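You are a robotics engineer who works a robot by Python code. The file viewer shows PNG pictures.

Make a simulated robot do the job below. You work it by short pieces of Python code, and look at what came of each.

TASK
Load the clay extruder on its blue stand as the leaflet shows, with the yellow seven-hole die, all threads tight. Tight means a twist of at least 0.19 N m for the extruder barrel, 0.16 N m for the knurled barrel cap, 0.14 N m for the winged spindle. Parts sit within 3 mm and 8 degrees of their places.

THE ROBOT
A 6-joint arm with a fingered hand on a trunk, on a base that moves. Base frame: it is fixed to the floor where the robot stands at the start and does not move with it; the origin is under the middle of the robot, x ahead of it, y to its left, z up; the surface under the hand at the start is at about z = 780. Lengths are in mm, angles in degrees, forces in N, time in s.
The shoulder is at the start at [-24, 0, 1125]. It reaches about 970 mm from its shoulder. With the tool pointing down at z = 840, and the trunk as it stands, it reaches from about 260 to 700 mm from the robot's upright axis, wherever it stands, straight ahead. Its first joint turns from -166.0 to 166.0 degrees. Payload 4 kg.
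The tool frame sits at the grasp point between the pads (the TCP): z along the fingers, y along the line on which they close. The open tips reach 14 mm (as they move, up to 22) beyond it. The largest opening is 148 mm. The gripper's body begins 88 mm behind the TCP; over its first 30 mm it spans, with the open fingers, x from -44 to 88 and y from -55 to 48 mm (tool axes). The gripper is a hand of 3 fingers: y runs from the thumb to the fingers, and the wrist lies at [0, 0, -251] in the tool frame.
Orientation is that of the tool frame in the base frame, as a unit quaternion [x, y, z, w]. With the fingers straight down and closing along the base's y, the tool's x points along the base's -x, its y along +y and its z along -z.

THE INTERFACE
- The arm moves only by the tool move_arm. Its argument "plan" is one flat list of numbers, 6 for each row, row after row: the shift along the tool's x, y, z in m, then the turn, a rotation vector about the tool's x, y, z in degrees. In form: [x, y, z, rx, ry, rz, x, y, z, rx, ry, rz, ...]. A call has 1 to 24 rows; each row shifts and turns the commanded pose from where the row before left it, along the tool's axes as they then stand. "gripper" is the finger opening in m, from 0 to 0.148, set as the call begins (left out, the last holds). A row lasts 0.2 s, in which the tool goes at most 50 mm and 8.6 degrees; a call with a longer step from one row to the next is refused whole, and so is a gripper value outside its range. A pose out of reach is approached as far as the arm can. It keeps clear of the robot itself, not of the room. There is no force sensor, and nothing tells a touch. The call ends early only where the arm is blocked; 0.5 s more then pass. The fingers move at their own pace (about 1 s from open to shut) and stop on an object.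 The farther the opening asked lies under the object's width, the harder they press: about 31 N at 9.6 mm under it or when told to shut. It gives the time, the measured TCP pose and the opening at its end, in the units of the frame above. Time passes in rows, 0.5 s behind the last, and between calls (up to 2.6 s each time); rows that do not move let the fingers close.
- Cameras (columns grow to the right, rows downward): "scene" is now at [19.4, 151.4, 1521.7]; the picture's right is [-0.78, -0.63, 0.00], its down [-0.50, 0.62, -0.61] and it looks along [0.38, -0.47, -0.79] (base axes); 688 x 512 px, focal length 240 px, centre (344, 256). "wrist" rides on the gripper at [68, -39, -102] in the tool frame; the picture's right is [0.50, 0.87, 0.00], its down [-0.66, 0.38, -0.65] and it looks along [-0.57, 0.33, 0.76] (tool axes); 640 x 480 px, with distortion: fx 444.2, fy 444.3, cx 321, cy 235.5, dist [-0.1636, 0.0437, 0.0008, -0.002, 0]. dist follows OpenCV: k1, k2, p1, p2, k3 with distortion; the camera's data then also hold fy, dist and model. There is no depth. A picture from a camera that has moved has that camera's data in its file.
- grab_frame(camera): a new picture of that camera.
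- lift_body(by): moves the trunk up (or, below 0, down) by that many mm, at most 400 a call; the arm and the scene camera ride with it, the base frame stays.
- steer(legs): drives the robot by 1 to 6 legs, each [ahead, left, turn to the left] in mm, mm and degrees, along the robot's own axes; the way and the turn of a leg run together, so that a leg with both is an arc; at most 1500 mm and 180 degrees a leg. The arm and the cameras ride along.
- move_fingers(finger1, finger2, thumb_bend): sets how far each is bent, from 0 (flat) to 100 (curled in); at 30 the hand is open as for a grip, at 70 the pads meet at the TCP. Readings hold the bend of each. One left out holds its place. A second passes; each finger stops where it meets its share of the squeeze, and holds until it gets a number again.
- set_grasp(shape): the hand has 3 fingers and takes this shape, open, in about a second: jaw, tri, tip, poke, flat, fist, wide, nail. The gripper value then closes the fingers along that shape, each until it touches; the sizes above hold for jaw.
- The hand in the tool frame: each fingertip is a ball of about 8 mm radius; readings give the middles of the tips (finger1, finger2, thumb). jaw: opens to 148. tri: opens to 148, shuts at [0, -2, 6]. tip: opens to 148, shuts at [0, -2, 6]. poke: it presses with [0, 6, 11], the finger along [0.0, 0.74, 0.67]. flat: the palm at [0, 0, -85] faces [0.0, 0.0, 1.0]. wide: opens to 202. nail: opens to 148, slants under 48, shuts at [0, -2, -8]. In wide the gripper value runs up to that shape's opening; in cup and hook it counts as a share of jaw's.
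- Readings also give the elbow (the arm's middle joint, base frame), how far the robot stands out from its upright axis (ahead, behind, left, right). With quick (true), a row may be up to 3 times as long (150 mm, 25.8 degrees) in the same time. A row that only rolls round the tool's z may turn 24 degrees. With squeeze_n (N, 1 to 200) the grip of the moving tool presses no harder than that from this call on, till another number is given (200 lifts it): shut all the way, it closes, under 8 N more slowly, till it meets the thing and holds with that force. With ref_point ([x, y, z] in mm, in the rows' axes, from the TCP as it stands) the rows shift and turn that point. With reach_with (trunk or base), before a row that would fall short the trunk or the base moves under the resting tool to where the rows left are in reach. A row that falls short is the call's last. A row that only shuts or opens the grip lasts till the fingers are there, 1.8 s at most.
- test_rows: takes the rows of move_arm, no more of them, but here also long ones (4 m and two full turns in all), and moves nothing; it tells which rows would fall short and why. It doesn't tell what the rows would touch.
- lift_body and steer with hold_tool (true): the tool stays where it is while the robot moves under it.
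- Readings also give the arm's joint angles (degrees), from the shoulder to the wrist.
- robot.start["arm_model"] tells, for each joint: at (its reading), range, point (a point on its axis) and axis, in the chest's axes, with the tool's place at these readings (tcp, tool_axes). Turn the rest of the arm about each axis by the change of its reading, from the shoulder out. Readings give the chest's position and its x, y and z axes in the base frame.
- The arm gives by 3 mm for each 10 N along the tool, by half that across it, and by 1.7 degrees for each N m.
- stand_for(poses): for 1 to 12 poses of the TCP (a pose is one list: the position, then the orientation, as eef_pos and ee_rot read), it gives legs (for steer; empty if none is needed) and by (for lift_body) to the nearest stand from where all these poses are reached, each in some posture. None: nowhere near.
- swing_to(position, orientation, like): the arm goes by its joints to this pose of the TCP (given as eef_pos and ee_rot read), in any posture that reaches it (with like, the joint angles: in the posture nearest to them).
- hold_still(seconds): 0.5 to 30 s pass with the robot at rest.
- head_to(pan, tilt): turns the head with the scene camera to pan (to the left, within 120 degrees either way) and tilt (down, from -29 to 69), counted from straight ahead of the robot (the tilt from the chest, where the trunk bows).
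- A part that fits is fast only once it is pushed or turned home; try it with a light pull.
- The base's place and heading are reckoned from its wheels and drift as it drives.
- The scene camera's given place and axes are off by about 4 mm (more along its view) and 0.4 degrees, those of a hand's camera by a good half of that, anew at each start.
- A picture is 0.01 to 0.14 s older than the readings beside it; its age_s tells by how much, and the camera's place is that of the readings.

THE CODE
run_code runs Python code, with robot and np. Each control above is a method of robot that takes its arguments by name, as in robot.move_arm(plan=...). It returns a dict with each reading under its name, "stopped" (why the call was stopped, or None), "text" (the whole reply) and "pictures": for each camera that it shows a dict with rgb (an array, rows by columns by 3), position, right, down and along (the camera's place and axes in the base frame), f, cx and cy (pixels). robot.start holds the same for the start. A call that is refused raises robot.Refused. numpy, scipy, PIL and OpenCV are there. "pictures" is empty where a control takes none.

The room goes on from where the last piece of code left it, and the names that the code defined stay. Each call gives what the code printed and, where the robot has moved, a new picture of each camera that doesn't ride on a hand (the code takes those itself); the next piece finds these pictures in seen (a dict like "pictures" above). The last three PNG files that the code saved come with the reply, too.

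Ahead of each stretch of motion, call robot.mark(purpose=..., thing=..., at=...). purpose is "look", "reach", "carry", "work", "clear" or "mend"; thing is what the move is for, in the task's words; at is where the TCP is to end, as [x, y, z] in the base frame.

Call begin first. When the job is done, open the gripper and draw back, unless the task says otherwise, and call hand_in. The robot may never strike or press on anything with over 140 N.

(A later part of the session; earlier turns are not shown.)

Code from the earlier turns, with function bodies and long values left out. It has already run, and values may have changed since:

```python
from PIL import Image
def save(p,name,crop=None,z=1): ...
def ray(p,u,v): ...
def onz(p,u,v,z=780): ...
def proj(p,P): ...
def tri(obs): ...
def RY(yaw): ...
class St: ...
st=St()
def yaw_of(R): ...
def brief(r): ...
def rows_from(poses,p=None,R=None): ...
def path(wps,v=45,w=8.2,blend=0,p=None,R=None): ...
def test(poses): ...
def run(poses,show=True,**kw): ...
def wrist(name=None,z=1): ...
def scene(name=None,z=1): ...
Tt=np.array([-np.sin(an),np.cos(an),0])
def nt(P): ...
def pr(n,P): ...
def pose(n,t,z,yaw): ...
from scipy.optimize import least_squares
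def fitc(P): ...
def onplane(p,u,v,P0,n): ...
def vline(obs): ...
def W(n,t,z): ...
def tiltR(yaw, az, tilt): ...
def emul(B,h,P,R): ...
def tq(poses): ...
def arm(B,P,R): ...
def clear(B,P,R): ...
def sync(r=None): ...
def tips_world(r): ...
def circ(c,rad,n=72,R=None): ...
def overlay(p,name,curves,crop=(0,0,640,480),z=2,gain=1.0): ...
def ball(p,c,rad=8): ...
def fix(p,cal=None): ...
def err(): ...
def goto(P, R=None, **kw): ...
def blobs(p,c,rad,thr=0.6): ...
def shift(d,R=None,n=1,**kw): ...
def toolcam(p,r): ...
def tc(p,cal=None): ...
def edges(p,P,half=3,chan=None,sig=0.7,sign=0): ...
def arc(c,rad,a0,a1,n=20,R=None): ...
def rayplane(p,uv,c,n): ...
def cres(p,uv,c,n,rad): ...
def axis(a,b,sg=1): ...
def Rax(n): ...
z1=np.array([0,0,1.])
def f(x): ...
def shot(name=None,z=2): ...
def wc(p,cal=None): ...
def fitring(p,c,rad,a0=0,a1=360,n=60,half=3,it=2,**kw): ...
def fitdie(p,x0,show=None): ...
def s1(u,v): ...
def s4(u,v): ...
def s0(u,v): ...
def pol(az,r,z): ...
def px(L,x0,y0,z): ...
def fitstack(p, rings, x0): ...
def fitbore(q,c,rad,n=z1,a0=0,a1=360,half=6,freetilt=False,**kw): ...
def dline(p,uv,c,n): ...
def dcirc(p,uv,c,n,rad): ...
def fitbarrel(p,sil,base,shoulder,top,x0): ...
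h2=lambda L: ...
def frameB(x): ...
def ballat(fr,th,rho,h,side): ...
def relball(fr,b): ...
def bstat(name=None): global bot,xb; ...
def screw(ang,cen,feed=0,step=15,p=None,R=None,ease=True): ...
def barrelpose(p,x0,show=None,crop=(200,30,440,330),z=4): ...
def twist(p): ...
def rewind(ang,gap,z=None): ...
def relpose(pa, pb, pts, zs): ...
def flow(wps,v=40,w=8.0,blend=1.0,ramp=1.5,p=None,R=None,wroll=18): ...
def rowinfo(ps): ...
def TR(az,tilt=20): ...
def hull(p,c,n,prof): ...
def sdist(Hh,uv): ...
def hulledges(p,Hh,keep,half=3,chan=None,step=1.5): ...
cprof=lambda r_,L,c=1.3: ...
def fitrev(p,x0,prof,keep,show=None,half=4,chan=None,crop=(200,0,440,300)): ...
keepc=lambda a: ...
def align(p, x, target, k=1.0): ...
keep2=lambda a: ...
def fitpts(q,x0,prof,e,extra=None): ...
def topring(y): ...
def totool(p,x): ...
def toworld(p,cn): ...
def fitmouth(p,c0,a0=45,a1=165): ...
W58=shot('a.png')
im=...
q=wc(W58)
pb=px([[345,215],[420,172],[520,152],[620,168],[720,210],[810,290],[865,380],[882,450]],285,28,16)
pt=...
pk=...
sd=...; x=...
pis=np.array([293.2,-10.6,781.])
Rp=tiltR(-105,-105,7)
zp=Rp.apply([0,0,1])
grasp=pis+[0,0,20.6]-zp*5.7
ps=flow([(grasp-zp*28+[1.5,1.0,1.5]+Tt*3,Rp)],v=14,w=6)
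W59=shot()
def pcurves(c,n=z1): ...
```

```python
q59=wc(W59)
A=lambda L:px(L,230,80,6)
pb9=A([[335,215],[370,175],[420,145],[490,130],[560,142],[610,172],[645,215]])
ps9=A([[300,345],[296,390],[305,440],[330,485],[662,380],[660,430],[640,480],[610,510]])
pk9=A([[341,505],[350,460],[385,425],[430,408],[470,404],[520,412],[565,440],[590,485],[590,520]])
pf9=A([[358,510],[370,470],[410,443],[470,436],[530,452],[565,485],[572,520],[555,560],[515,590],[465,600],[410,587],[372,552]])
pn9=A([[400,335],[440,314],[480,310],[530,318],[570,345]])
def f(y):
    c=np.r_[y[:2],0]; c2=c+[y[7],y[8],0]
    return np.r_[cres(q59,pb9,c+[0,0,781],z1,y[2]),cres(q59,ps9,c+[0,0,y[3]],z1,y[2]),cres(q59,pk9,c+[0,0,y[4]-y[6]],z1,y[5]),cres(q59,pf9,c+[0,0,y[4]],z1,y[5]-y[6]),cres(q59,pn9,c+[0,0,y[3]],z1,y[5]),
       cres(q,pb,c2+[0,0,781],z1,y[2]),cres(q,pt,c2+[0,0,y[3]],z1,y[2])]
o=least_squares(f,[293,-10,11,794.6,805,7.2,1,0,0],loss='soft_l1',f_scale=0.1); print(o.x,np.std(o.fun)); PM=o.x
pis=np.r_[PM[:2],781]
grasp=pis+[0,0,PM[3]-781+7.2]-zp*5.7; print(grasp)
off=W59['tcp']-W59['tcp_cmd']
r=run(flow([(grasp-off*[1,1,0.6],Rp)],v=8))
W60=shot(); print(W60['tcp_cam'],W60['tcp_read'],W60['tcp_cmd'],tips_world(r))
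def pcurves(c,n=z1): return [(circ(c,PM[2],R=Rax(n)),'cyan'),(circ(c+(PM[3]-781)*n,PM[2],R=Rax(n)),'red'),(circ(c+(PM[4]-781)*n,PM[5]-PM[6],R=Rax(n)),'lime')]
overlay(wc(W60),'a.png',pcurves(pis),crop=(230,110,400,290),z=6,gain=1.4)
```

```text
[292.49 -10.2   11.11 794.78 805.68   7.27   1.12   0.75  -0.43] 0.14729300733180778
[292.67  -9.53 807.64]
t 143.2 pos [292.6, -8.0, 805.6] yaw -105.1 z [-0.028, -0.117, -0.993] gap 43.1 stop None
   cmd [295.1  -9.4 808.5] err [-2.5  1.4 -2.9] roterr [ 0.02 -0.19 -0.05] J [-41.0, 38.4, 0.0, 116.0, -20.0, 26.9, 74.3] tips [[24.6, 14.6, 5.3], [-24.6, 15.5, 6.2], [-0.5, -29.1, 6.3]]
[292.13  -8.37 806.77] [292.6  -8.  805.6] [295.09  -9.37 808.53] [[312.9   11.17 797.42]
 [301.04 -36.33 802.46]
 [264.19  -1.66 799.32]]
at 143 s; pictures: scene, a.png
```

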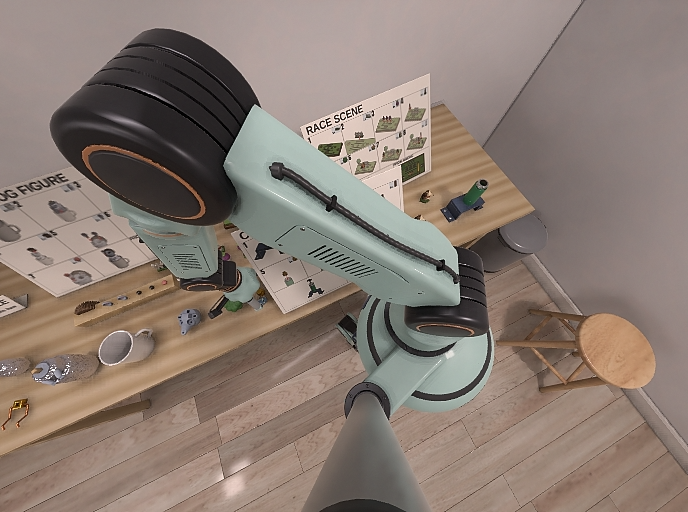

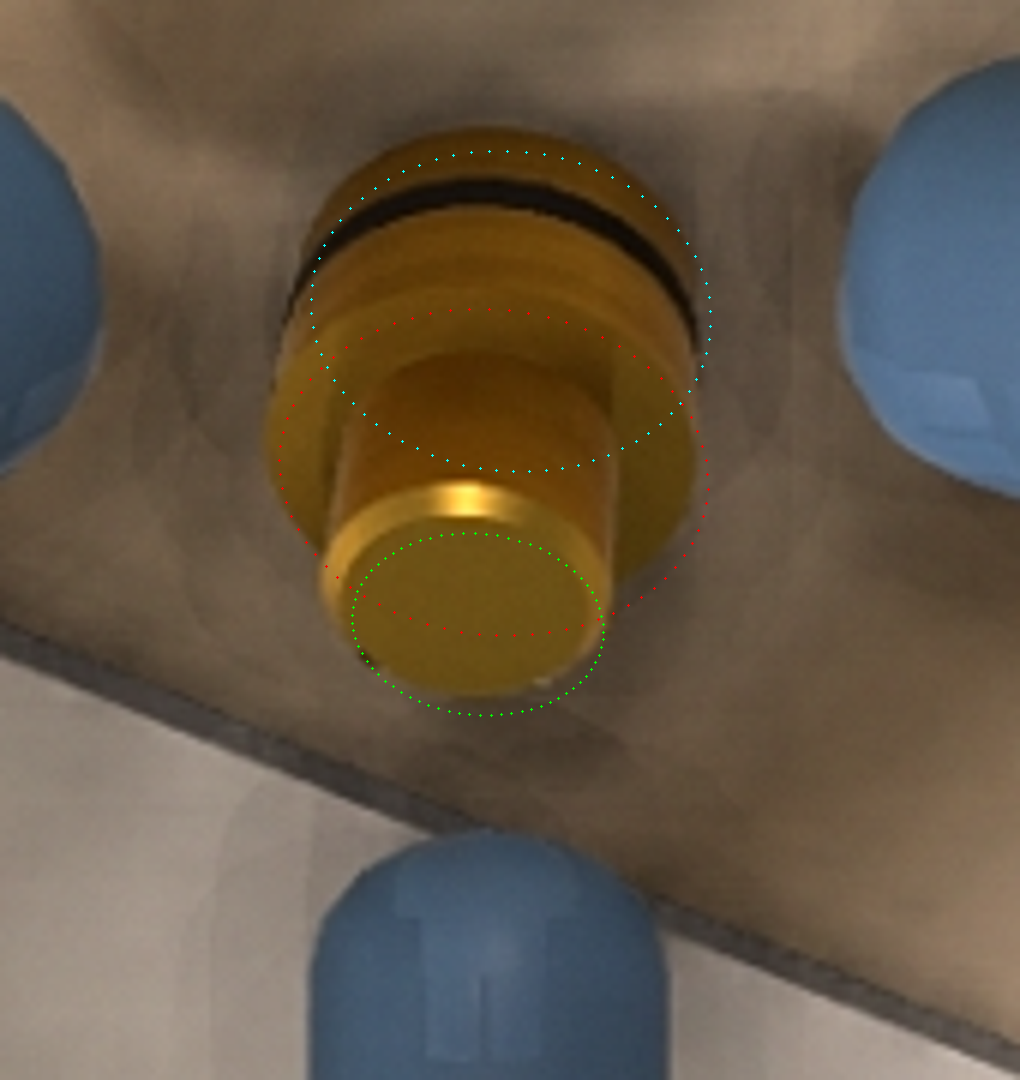

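```python
HB,HK=PM[3]-781,PM[4]-781
def fitpiston(p,x0,pb=None,ps_=None,pk=None,pf=None,pn=None,free=True,wt=0.0):
    q=wc(p)
    def f(y):
        n=axis(y[3],y[4]); c=y[:3]; out=[]
        for e,h,rr in ((pb,0,PM[2]),(ps_,HB,PM[2]),(pk,HK-PM[6],PM[5]),(pf,HK,PM[5]-PM[6]),(pn,HB,PM[5])):
            if e is not None: out.append(cres(q,e,c+h*n,n,rr))
        out.append((y[3:5]-x0[3:5])*(wt if free else 50))
        return np.concatenate(out)
    o=least_squares(f,x0,loss='soft_l1',f_scale=0.1); return o.x,np.std(o.fun)
A=lambda L:px(L,230,110,6)
args=dict(pb=A([[310,235],[350,180],[410,142],[485,126],[560,137],[630,175],[680,240]]),ps_=A([[266,430],[275,485],[305,540],[698,450],[690,505],[660,550],[625,580]]),pk=A([[320,580],[335,540],[380,502],[465,481],[540,497],[590,540],[613,595]]),pf=A([[340,600],[355,560],[400,527],[465,514],[535,530],[580,570],[592,610],[570,655],[520,688],[465,696],[400,680],[358,645]]),pn=A([[385,385],[430,360],[480,353],[540,362],[590,395]]))
xp,sd=fitpiston(W60,np.r_[pis,0,0],free=False,**args); print(xp,sd,fitpiston(W60,np.r_[pis,0,0],**args))
tw=W60['tcp']+W60['R'].apply(W60['tips']); print('tips mean above body',tw.mean(0)-xp[:3]-[0,0,HB])
```

```text
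[291.66  -9.45 780.61   0.    -0.  ] 0.154435750290624 (array([291.51,  -9.42, 780.44,   0.58,  -0.51]), np.float64(0.13601645739838178))
tips mean above body [0.83 0.34 5.92]
at 143 s; pictures: none, as the robot has not moved
```

```python
p0=st.p+[-0.8,-0.3,1.2]
r=run([(p0,st.R),(p0,st.R)],gripper=0.0,squeeze_n=6)
W61=shot(); overlay(wc(W61),'a.png',[],crop=(230,110,400,290),z=6,gain=1.6)
robot.mark(purpose='carry',thing='piston',at=[89,-706,940])
p0=st.p.copy()
r=run([(p0-zp*d+Tt*d*0.1,st.R) for d in (3,10,20,28)])
W62=shot(); overlay(wc(W62),'b.png',[],crop=(230,110,400,290),z=6,gain=1.6)
```

```text
t 144.1 pos [292.9, -10.8, 809.1] yaw -105.1 z [-0.028, -0.117, -0.993] gap 27.6 stop None
   cmd [294.3  -9.7 809.7] err [-1.4 -1.1 -0.6] roterr [ 0.02 -0.19 -0.05] J [-41.0, 38.0, 0.0, 116.3, -19.9, 27.0, 74.2] tips [[19.9, 10.6, 5.1], [-17.7, 10.2, 5.9], [0.4, -21.4, 5.7]]
t 145.9 pos [295.5, -4.0, 835.4] yaw -105.1 z [-0.027, -0.116, -0.993] gap 10.4 stop None
   cmd [295.9  -3.7 837.5] err [-0.4 -0.3 -2.1] roterr [ 0.09 -0.28 -0.05] J [-41.7, 34.7, 0.0, 115.8, -17.7, 30.5, 72.3] tips [[12.7, 6.9, 6.4], [-9.8, 5.3, 6.0], [-0.2, -12.1, 5.2]]
at 146 s; pictures: scene, a.png, b.png
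```

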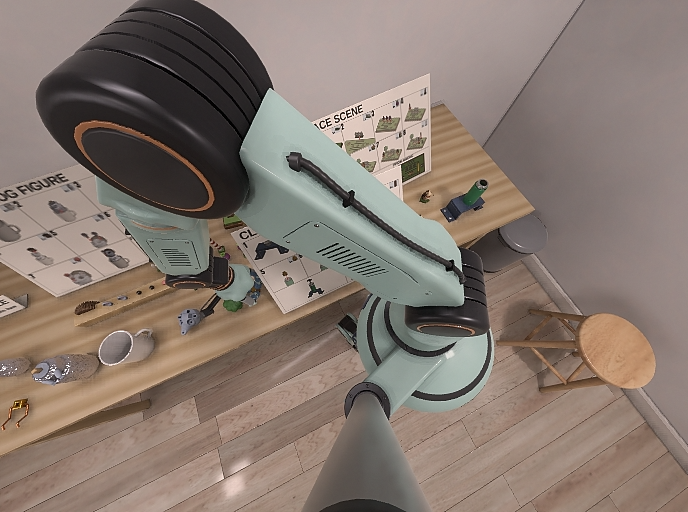

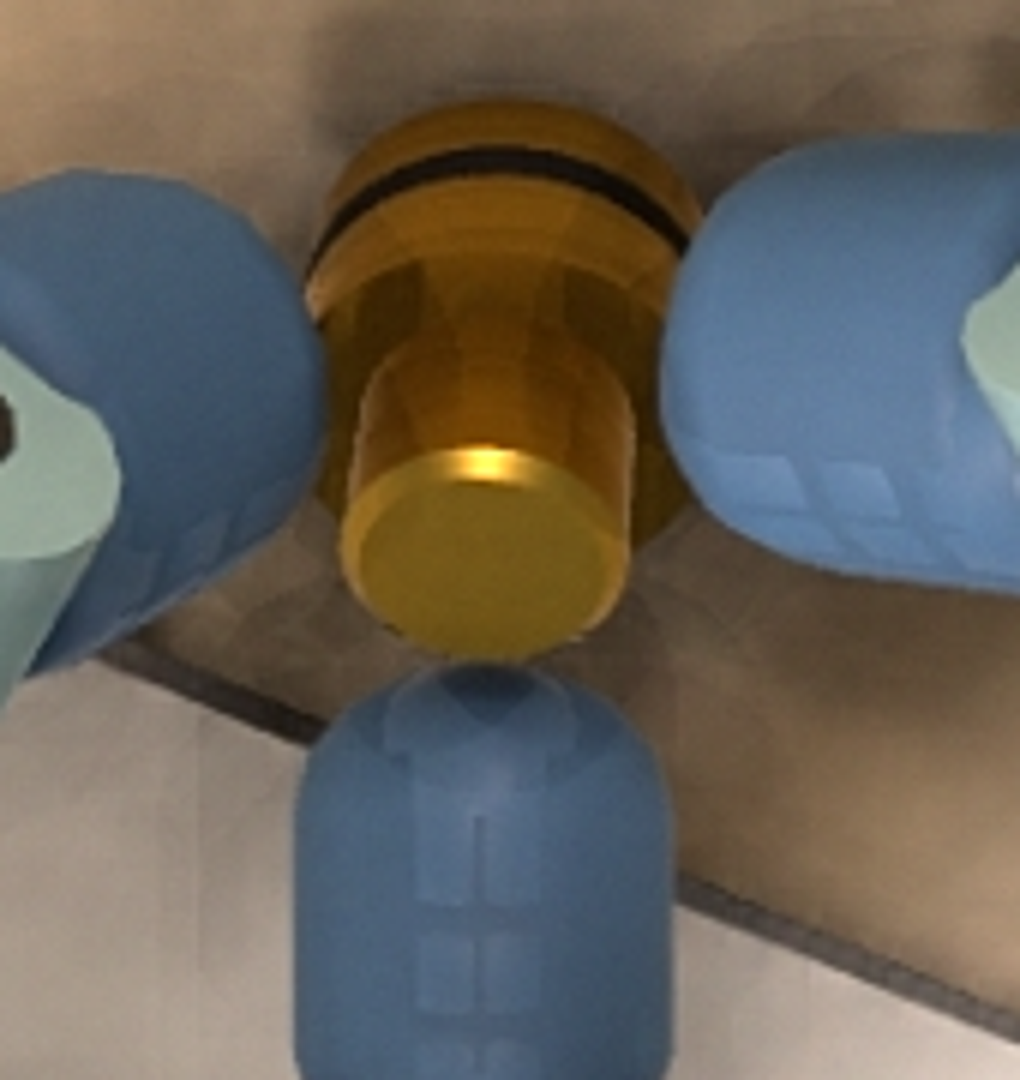

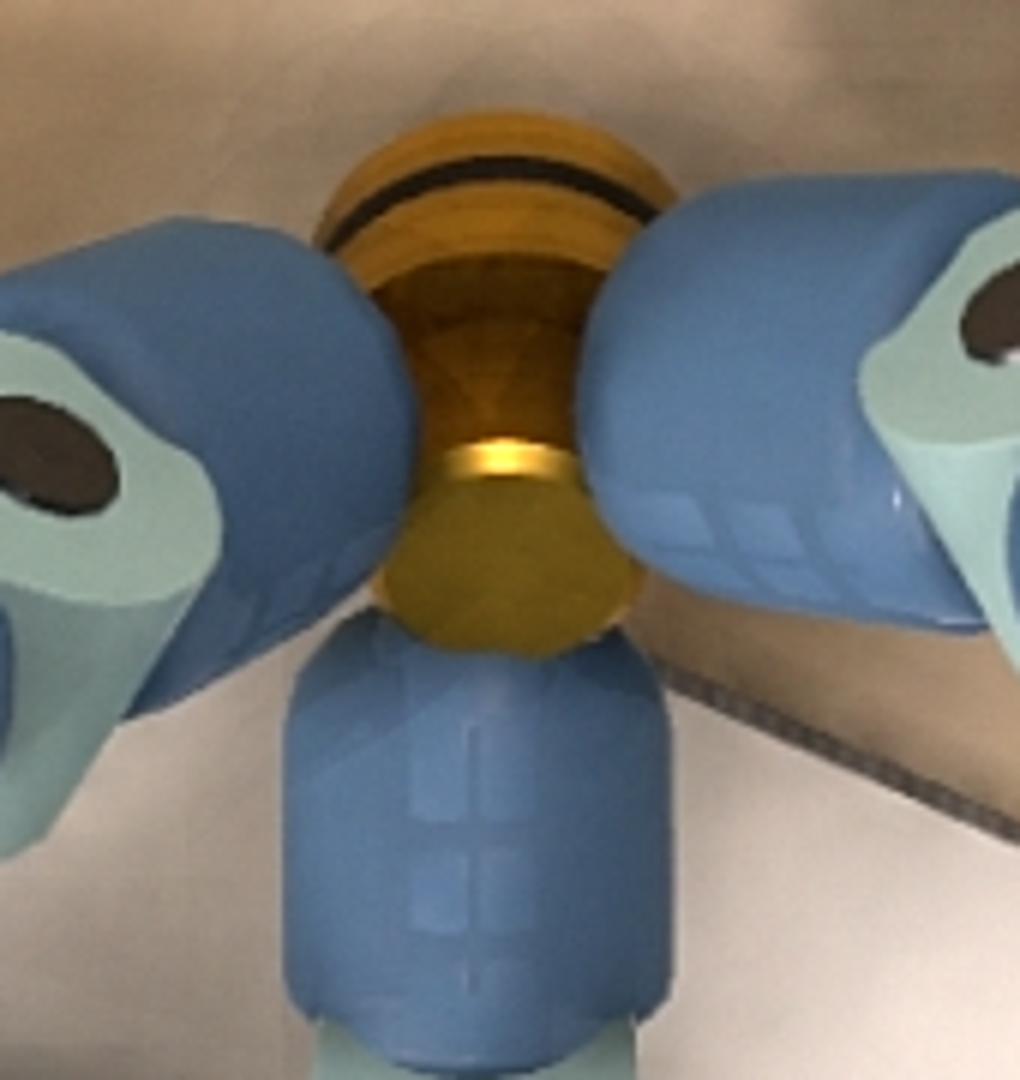

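```python
ps=flow([([303,22,915],tiltR(-105,-105,8),36),(pol(36,490,1035),tiltR(-105,-105,4)),(pol(24,510,1108),RY(-105)),(pol(-10,490,1115),RY(-105)),(pol(-42,480,1112),RY(-105)),(pol(-66,462,1070),RY(-105)),([88.5,-705.5,985],RY(-105),36)],v=49,blend=0.7,ramp=1.2)
print(len(ps)); test(ps)
r=run(ps)
W63=shot(); print(W63['tcp_cam'],W63['tcp_read'],W63['tcp_cmd'])
xm,m=fitbore(wc(W63),np.array([88.3,-706.3,923.5]),11.54,half=6,a0=20,a1=190); print(xm,m)
overlay(wc(W63),'a.png',[(circ(xm[:3],11.54),'red')],crop=(230,50,400,250),z=6,gain=1.4)
```

```text
28
every row is in reach
fingertips at the last pose, as now bent (base frame): [[97.0, -695.0, 978.0], [89.0, -717.0, 978.0], [75.0, -703.0, 979.0]]
t 152.4 pos [86.5, -705.5, 984.1] yaw -104.9 z [-0.003, 0.0, -1.0] gap 10.4 stop None
   cmd [  88.5 -705.5  985. ] err [-2.   0.  -0.9] roterr [0.02 0.16 0.14] J [76.4, 21.0, 0.0, 113.1, 10.3, 44.5, -69.0] tips [[12.7, 6.9, 6.4], [-9.8, 5.3, 6.0], [-0.2, -12.1, 5.2]]
[  87.45 -703.39  983.25] [  86.5 -705.5  984.1] [  88.5 -705.5  985. ]
[  87.39 -707.41  922.55    0.      0.  ] 0.020951349601619818
at 152 s; pictures: scene, a.png
```

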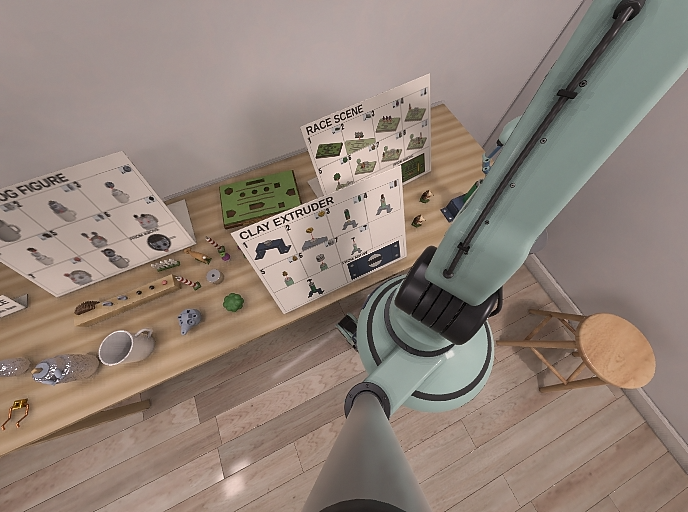

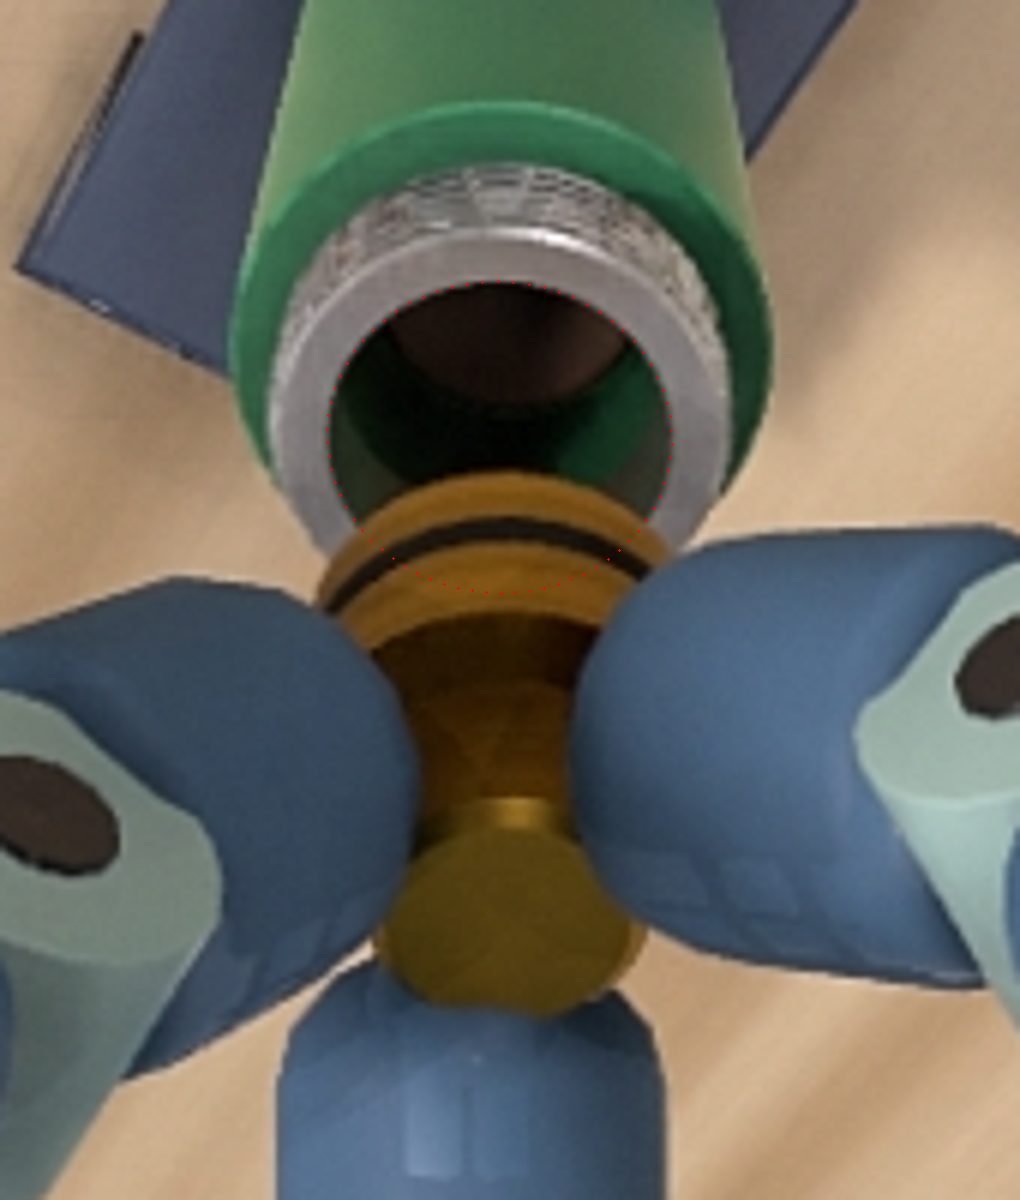

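```python
def ringedges(p,x,spec,half=2.5):
    q=wc(p); n=axis(x[3],x[4]); az=yaw_of(p['R'])+210; out=[]
    for h,rr,arcs,kw in spec:
        out.append(np.concatenate([edges(q,arc(x[:3]+h*n,rr,az+a0,az+a1,max(4,int((a1-a0)/3)),Rax(n)),half=half,**kw)[0].reshape(-1,2) for a0,a1 in arcs]))
    return out
def fitspec(p,x0,spec,E,prior=None):
    q=wc(p)
    def f(y):
        n=axis(y[3],y[4]); return np.concatenate([cres(q,e,y[:3]+h*n,n,rr) for e,(h,rr,_,_) in zip(E,spec)]+([prior(y)] if prior else []))
    o=least_squares(f,x0,loss='soft_l1',f_scale=0.07); J=o.jac; 
    return o.x,np.median(np.abs(o.fun)),np.sqrt(np.diag(np.linalg.pinv(J.T@J)))*0.06
yel=dict(chan=[1,0,-1.6]); 
spec=[[0.3,11.1,[(-62,62)],yel],[5.0,11.2,[(-55,55)],dict(chan=[1,0.5,0],sign=1)],[7.2,11.2,[(-55,55)],dict(chan=[1,0.5,0],sign=-1)],[HK-1.1,7.27,[(95,120),(-120,-95)],yel],[HK,6.15,[(130,230)],yel]]
# which sign finds the seal's lower and upper edge, and at what heights
q60=wc(W60); az=yaw_of(W60['R'])+210
for sg in (1,-1):
    e,_=edges(q60,arc(xp[:3]+[0,0,6],11.2,az-55,az+55,30),half=6,chan=[1,0.5,0],sign=sg)
    o=least_squares(lambda h:cres(q60,e,xp[:3]+[0,0,h[0]],z1,11.15),[6.]); print(sg,o.x,np.std(o.fun))
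    spec[1 if sg==1 else 2][0]=o.x[0]; spec[1 if sg==1 else 2][1]=11.15
E=ringedges(W60,xp,spec,half=3)
for e,sp in zip(E,spec):
    rr=cres(q60,e,xp[:3]+[0,0,sp[0]],z1,0); print(sp[:2],len(e),np.median(rr),np.std(rr)); sp[1]=np.median(rr)
print(fitspec(W60,xp,spec,E))
cn0=totool(W61,np.r_[xp[:3],0,0]); x=toworld(W63,(cn0[0]+[0,0,0],np.array([0,0,-1.])*0.5+cn0[1]*0.5))
A=lambda L:px(L,230,50,6)
x,sd=fitpiston(W63,x,pb=A([[320,585],[360,528],[420,488],[505,471],[570,483],[630,515],[670,553]]),pk=A([[372,925],[648,925],[640,955],[378,960],[470,801],[510,797],[550,801]]),pf=A([[385,940],[410,985],[470,1010],[540,1015],[590,992],[620,965],[510,828]]),wt=0.02); print(x,sd)
for it in range(3):
    E=ringedges(W63,x,spec,half=2); x,m,sg=fitspec(W63,x,spec,E)
print(x,m,sg,[len(e) for e in E],totool(W63,x),cn0); xpi=x
overlay(wc(W63),'a.png',[(circ(x[:3]+h*axis(*x[3:]),rr,R=Rax(axis(*x[3:]))),'cyan') for h,rr,_,_ in spec],crop=(250,110,380,240),z=8,gain=1.6)
```

```text
1 [6.89] 0.054067365025291
-1 [4.34] 0.08695833218155832
[0.3, 11.1] 41 11.414624606876872 0.0926990574040592
[np.float64(6.894307120912118), 11.15] 36 11.151255970871713 0.05638156404905406
[np.float64(4.338834666411357), 11.15] 36 11.152637078746803 0.06428065477543518
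[np.float64(23.581678165651077), 7.27] 16 6.945466841505608 0.09833134334893612
[np.float64(24.68167816565108), 6.15] 33 6.056967124508068 0.11148732805838933
(array([291.59,  -9.46, 780.64,  -0.06,   0.05]), np.float64(0.03986727344323526), array([0.03, 0.04, 0.1 , 0.12, 0.2 ]))
[  87.3  -703.97  954.39    2.23   -3.01] 0.12635664998538465
[  87.21 -703.47  955.63    2.31   -2.23] 0.06783854252423449 [0.03 0.07 0.18 0.18 0.25] [40, 34, 33, 14, 33] (array([ 1.14,  0.03, 28.04]), array([-0.03,  0.05, -1.  ])) (array([ 4.25, -1.65, 28.1 ]), array([-0.12,  0.  , -0.99]))
at 152 s; pictures: a.png
```

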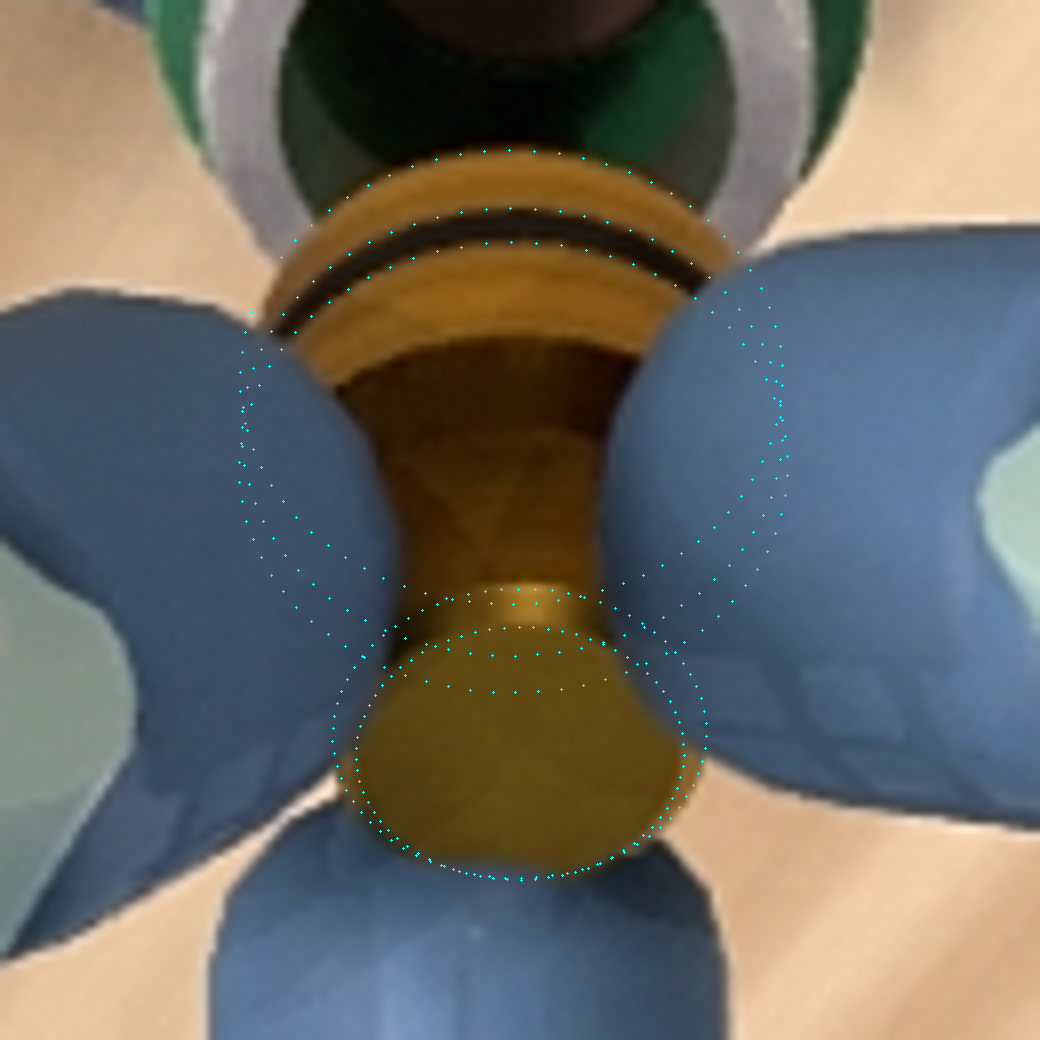

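```python
cnp=totool(W63,xpi)
P1,R1=align(W63,xpi,xm[:3]+[0,0,6])
r=run(flow([(P1,R1)],v=9))
def pstat(name='a.png'):
    global cnp
    p=shot(); x=toworld(p,cnp)
    for it in range(3):
        E=ringedges(p,x,spec,half=2); x,m,sg=fitspec(p,x,spec,E)
    cnp=totool(p,x); y,m2=fitmouth(p,[88,-706.5,923.3])
    print('   tcp',p['tcp_cam'],p['tcp_read'],p['tcp_cmd'],'\n   piston',x,round(m,3),cnp,'mouth',y,round(m2,3))
    overlay(wc(p),name,[(circ(x[:3]+h*axis(*x[3:]),rr,R=Rax(axis(*x[3:]))),'cyan') for h,rr,_,_ in spec[:1]+spec[-1:]]+[(circ(y,11.54),'red'),(circ(y-[0,0,12.6],19),'yellow')],crop=(240,70,390,230),z=7,gain=1.5)
    return p,x,y
W64,xpi,ym=pstat()
```

```text
t 153.8 pos [84.7, -709.2, 957.7] yaw -105.2 z [0.037, -0.035, -0.999] gap 9.8 stop None
   cmd [  87.6 -708.4  957.9] err [-2.9 -0.8 -0.2] roterr [ 0.24  0.19 -0.27] J [77.4, 22.9, 0.0, 115.7, 14.8, 38.3, -73.5] tips [[12.7, 6.9, 6.4], [-9.8, 5.3, 6.0], [-0.1, -11.7, 6.5]]
   tcp [  84.91 -707.39  958.44] [  84.7 -709.2  957.7] [  87.55 -708.36  957.91] 
   piston [  86.48 -708.17  930.27   -0.83   -0.33] 0.063 (array([ 1.23,  0.27, 27.82]), array([-0.03,  0.03, -1.  ])) mouth [  87.53 -706.34  924.04] 0.043
at 154 s; pictures: scene, a.png
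```

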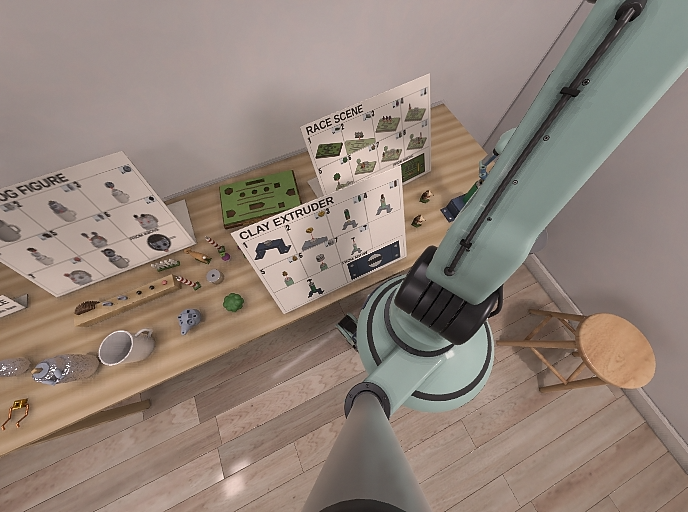

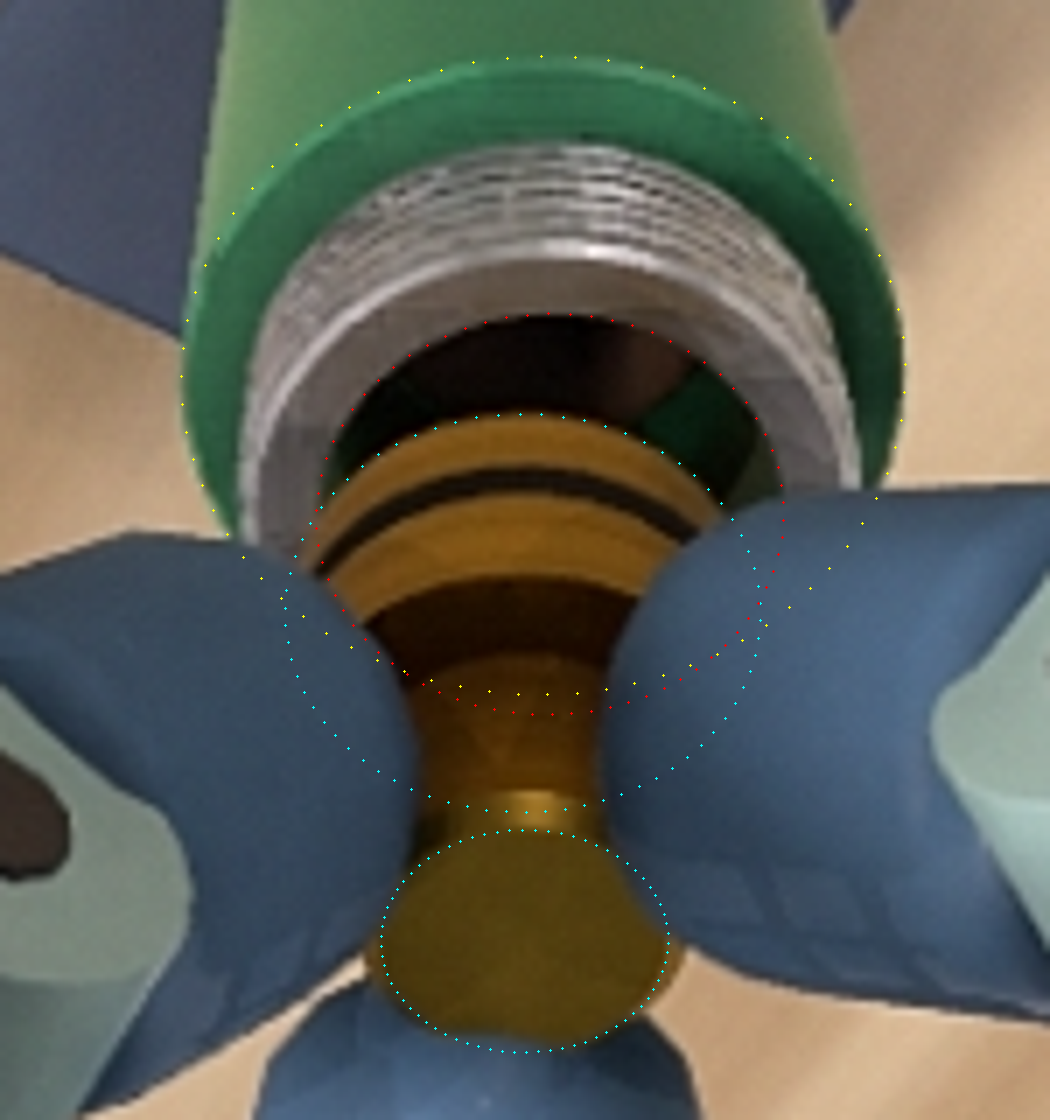

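```python
P1,R1=align(W64,xpi,ym+[0,0,2.0],k=0.5)
r=run([((st.p+P1)/2+[0,0,1],R1),(P1,R1)])
W65,xpi,ym=pstat()
```

```text
t 154.5 pos [86.5, -706.9, 953.1] yaw -105.2 z [0.033, -0.04, -0.999] gap 9.7 stop None
   cmd [  88.8 -706.4  953.7] err [-2.3 -0.5 -0.6] roterr [ 0.1  -0.02 -0.21] J [76.9, 23.1, 0.0, 116.3, 14.5, 37.0, -73.0] tips [[12.7, 6.9, 6.4], [-9.8, 5.3, 6.0], [-0.1, -11.7, 6.5]]
   tcp [  86.09 -705.82  951.56] [  86.5 -706.9  953.1] [  88.81 -706.44  953.69] 
   piston [  87.48 -706.63  924.37    0.63    0.43] 0.073 (array([ 0.95,  0.06, 27.97]), array([-0.02,  0.05, -1.  ])) mouth [  87.74 -705.89  923.63] 0.037
at 155 s; pictures: scene, a.png
```

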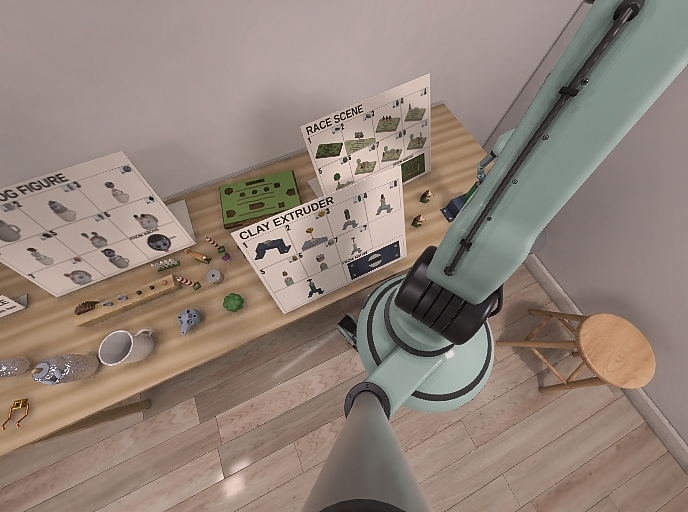

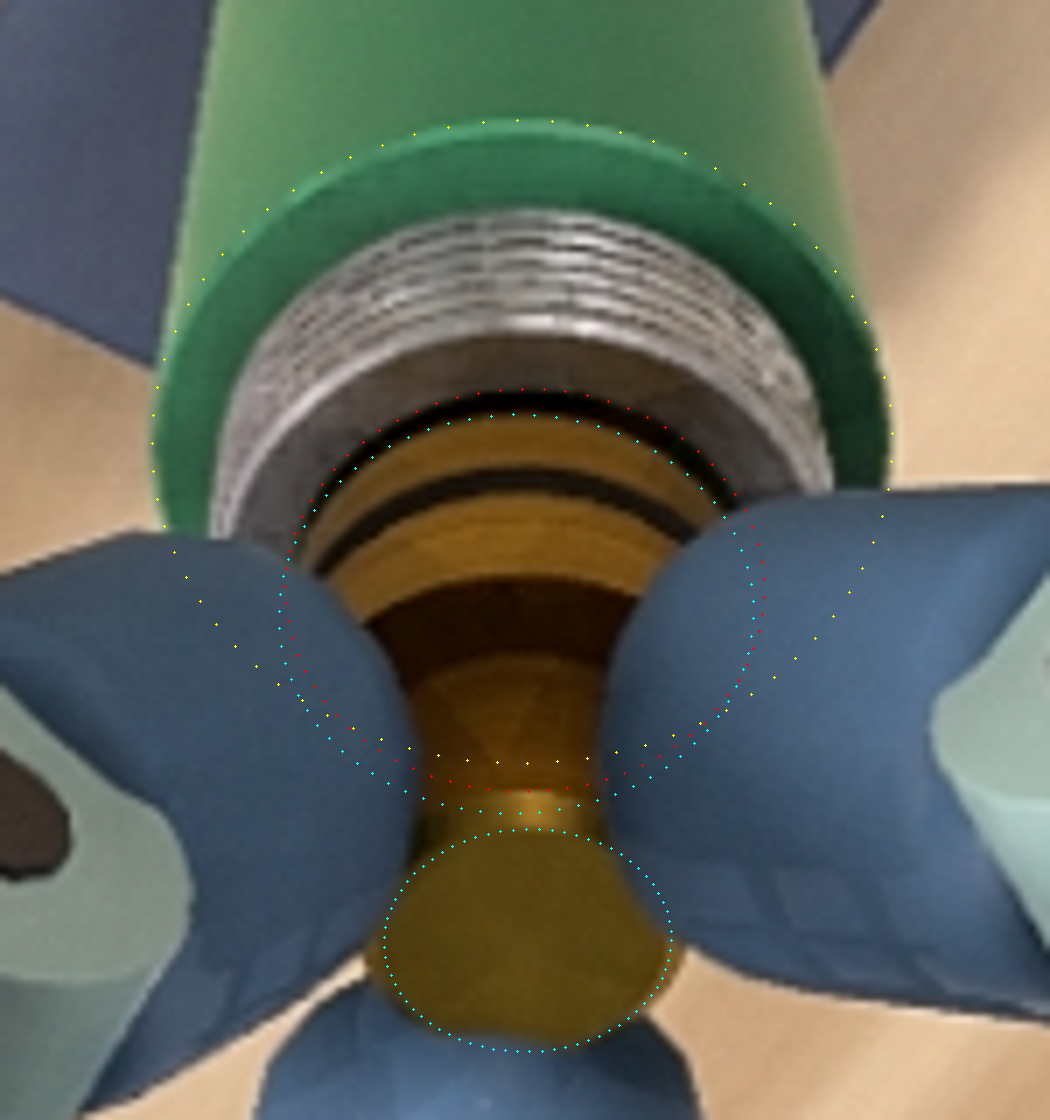

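```python
p0=st.p+[0.25,0.55,0]
r=run([(p0-[0,0,d],st.R) for d in (0.3,2,4.5)])
W66=shot(); print(W66['tcp_cam'],W66['tcp_read'],W66['tcp_cmd']); x=toworld(W66,cnp); print(x)
overlay(wc(W66),'a.png',[(circ(x[:3]+h*axis(*x[3:]),rr,R=Rax(axis(*x[3:]))),'cyan') for h,rr,_,_ in spec[1:2]+spec[-1:]],crop=(240,70,390,230),z=7,gain=1.5)
```

```text
t 155.4 pos [87.2, -706.1, 950.3] yaw -105.2 z [0.033, -0.04, -0.999] gap 9.5 stop None
   cmd [  89.1 -705.9  949.2] err [-1.9 -0.2  1.1] roterr [ 0.1  -0.02 -0.21] J [76.7, 23.4, 0.0, 116.5, 14.6, 36.5, -73.0] tips [[12.7, 6.9, 6.4], [-9.8, 5.3, 6.0], [-0.1, -11.7, 6.5]]
[  86.41 -706.77  950.29] [  87.2 -706.1  950.3] [  89.06 -705.89  949.19]
[  88.   -706.68  922.34    0.6     0.38]
at 155 s; pictures: scene, a.png
```

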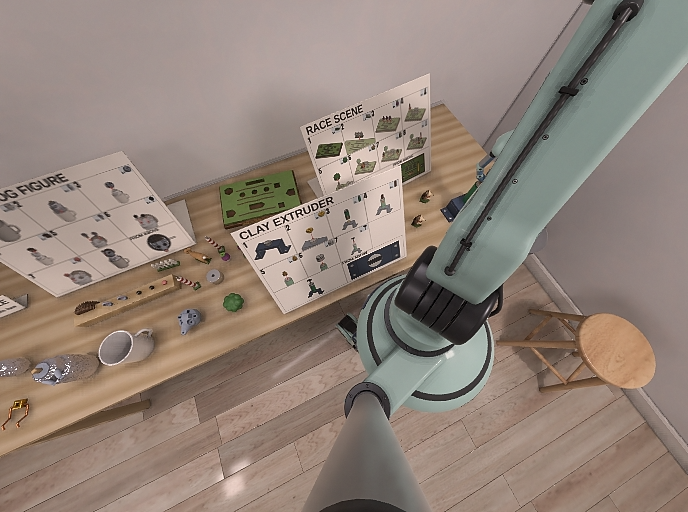

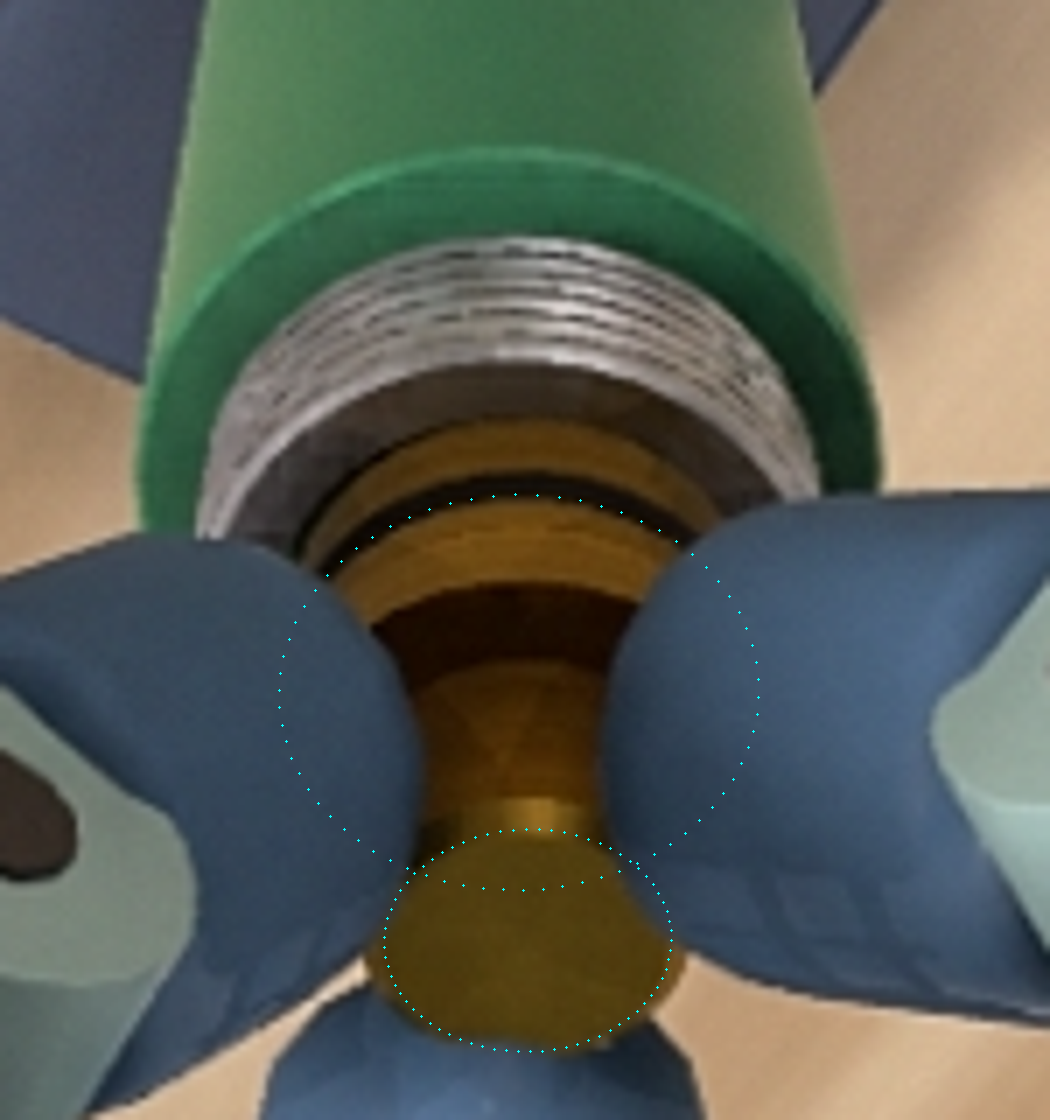

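```python
ym2,_=fitmouth(W66,[88,-706.5,923.3]); 
x=toworld(W66,cnp)
for it in range(3):
    E=ringedges(W66,x,spec,half=2); x,m,sg=fitspec(W66,x,spec,E)
print(x,ym2)
p0=st.p+[-0.55,-0.45,0]
r=run([(st.p+[-0.2,-0.15,1.8],st.R),(p0+[0,0,2.2],st.R),(p0+[0,0,1.0],st.R),(p0-[0,0,0.5],st.R),(p0-[0,0,2],st.R)])
W67=shot(); print(W67['tcp_cam'],W67['tcp_read'],W67['tcp_cmd']); x=toworld(W67,cnp); print(x)
overlay(wc(W67),'a.png',[(circ(x[:3]+h*axis(*x[3:]),rr,R=Rax(axis(*x[3:]))),'cyan') for h,rr,_,_ in spec[1:2]+spec[-1:]],crop=(240,70,390,230),z=7,gain=1.5)
```

```text
[  87.87 -707.07  921.87    1.83   -0.42] [  87.63 -706.2   923.63]
t 156.6 pos [87.4, -707.4, 946.9] yaw -105.2 z [0.033, -0.04, -0.999] gap 9.5 stop None
   cmd [  88.5 -706.3  947.2] err [-1.1 -1.1 -0.3] roterr [ 0.1  -0.02 -0.21] J [76.7, 23.8, 0.0, 116.6, 14.8, 36.0, -73.2] tips [[12.7, 6.9, 6.4], [-9.8, 5.3, 6.0], [-0.1, -11.7, 6.5]]
[  86.04 -705.61  945.13] [  87.4 -707.4  946.9] [  88.51 -706.34  947.19]
[  87.91 -706.77  918.06    0.62    0.41]
at 157 s; pictures: scene, a.png
```

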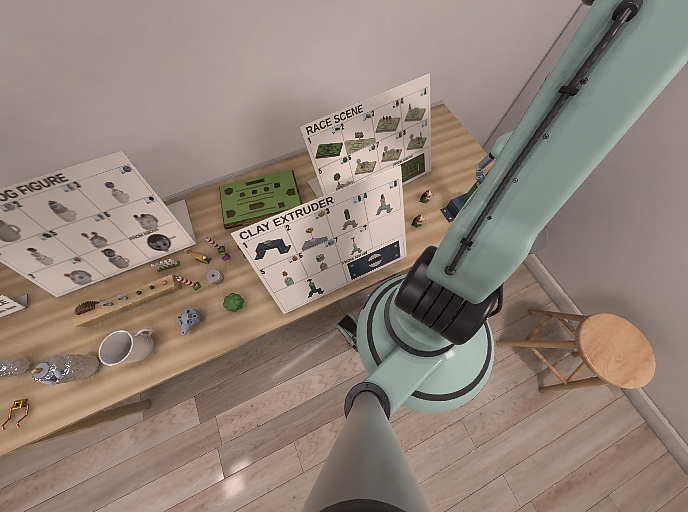

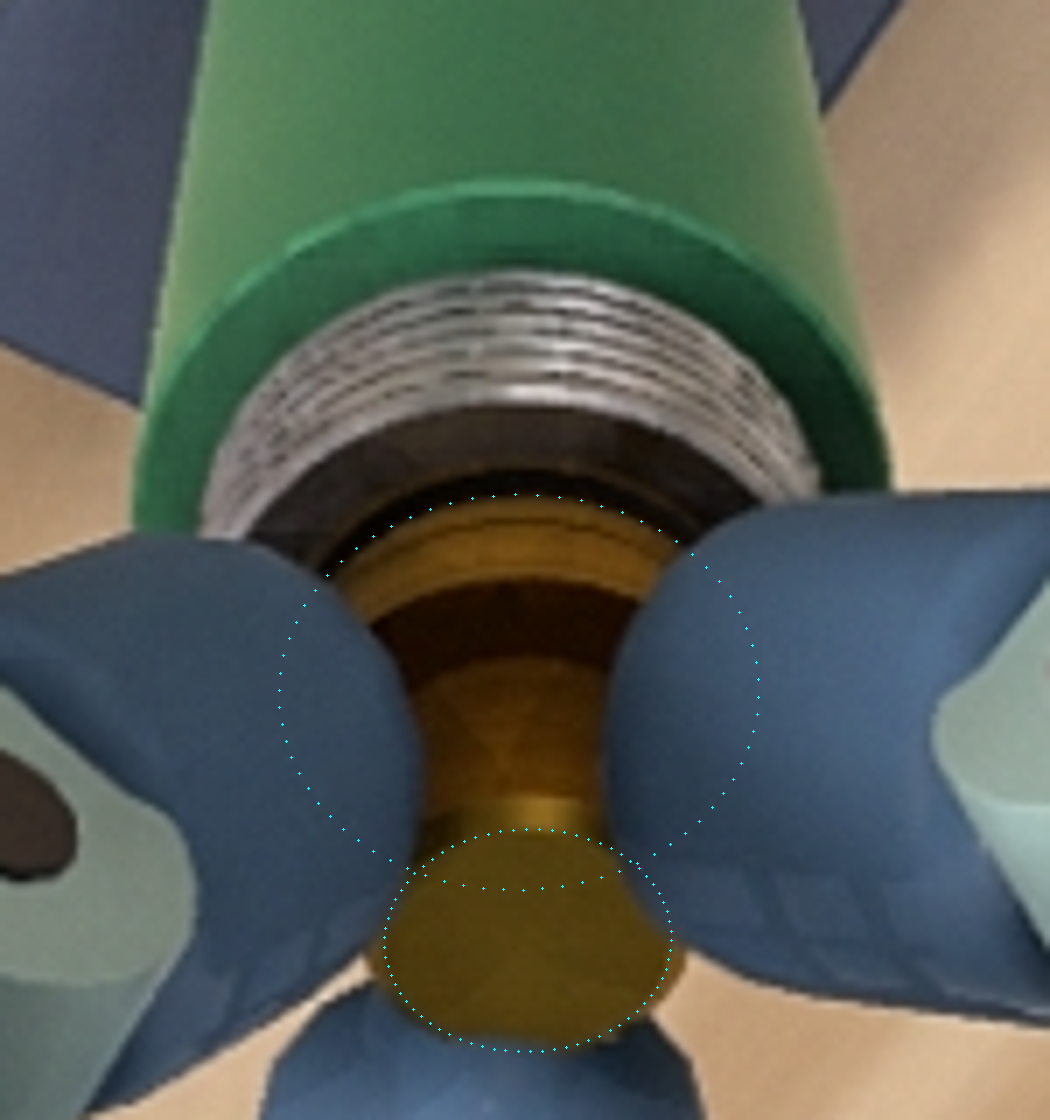

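```python
p0=st.p.copy()
r=run([(p0-[0,0,d],st.R) for d in (2.5,5.5,8)])
W68=shot(); overlay(wc(W68),'a.png',[],crop=(240,70,390,230),z=6,gain=1.5)
robot.mark(purpose='clear',thing='piston',at=[88,-706,945])
r=run([(st.p,st.R),(st.p+[0,0,2],st.R)],gripper=0.040)
W69=shot(); overlay(wc(W69),'b.png',[],crop=(240,70,390,230),z=6,gain=1.5)
```

```text
t 157.7 pos [86.8, -707.4, 938.8] yaw -105.2 z [0.033, -0.04, -0.999] gap 9.3 stop None
   cmd [  88.5 -706.3  939.2] err [-1.7 -1.1 -0.4] roterr [ 0.1  -0.02 -0.21] J [76.6, 24.7, 0.0, 116.9, 15.2, 34.9, -73.6] tips [[12.7, 6.9, 6.4], [-9.8, 5.3, 6.0], [-0.1, -11.7, 6.5]]
t 159.2 pos [87.0, -706.6, 940.3] yaw -105.2 z [0.033, -0.04, -0.999] gap 40.1 stop None
   cmd [  88.5 -706.3  941.2] err [-1.5 -0.3 -0.9] roterr [ 0.1  -0.02 -0.21] J [76.7, 24.3, 0.0, 117.0, 15.1, 35.1, -73.6] tips [[23.3, 13.8, 5.9], [-24.9, 14.0, 6.9], [0.5, -28.3, 5.8]]
at 159 s; pictures: scene, a.png, b.png
```

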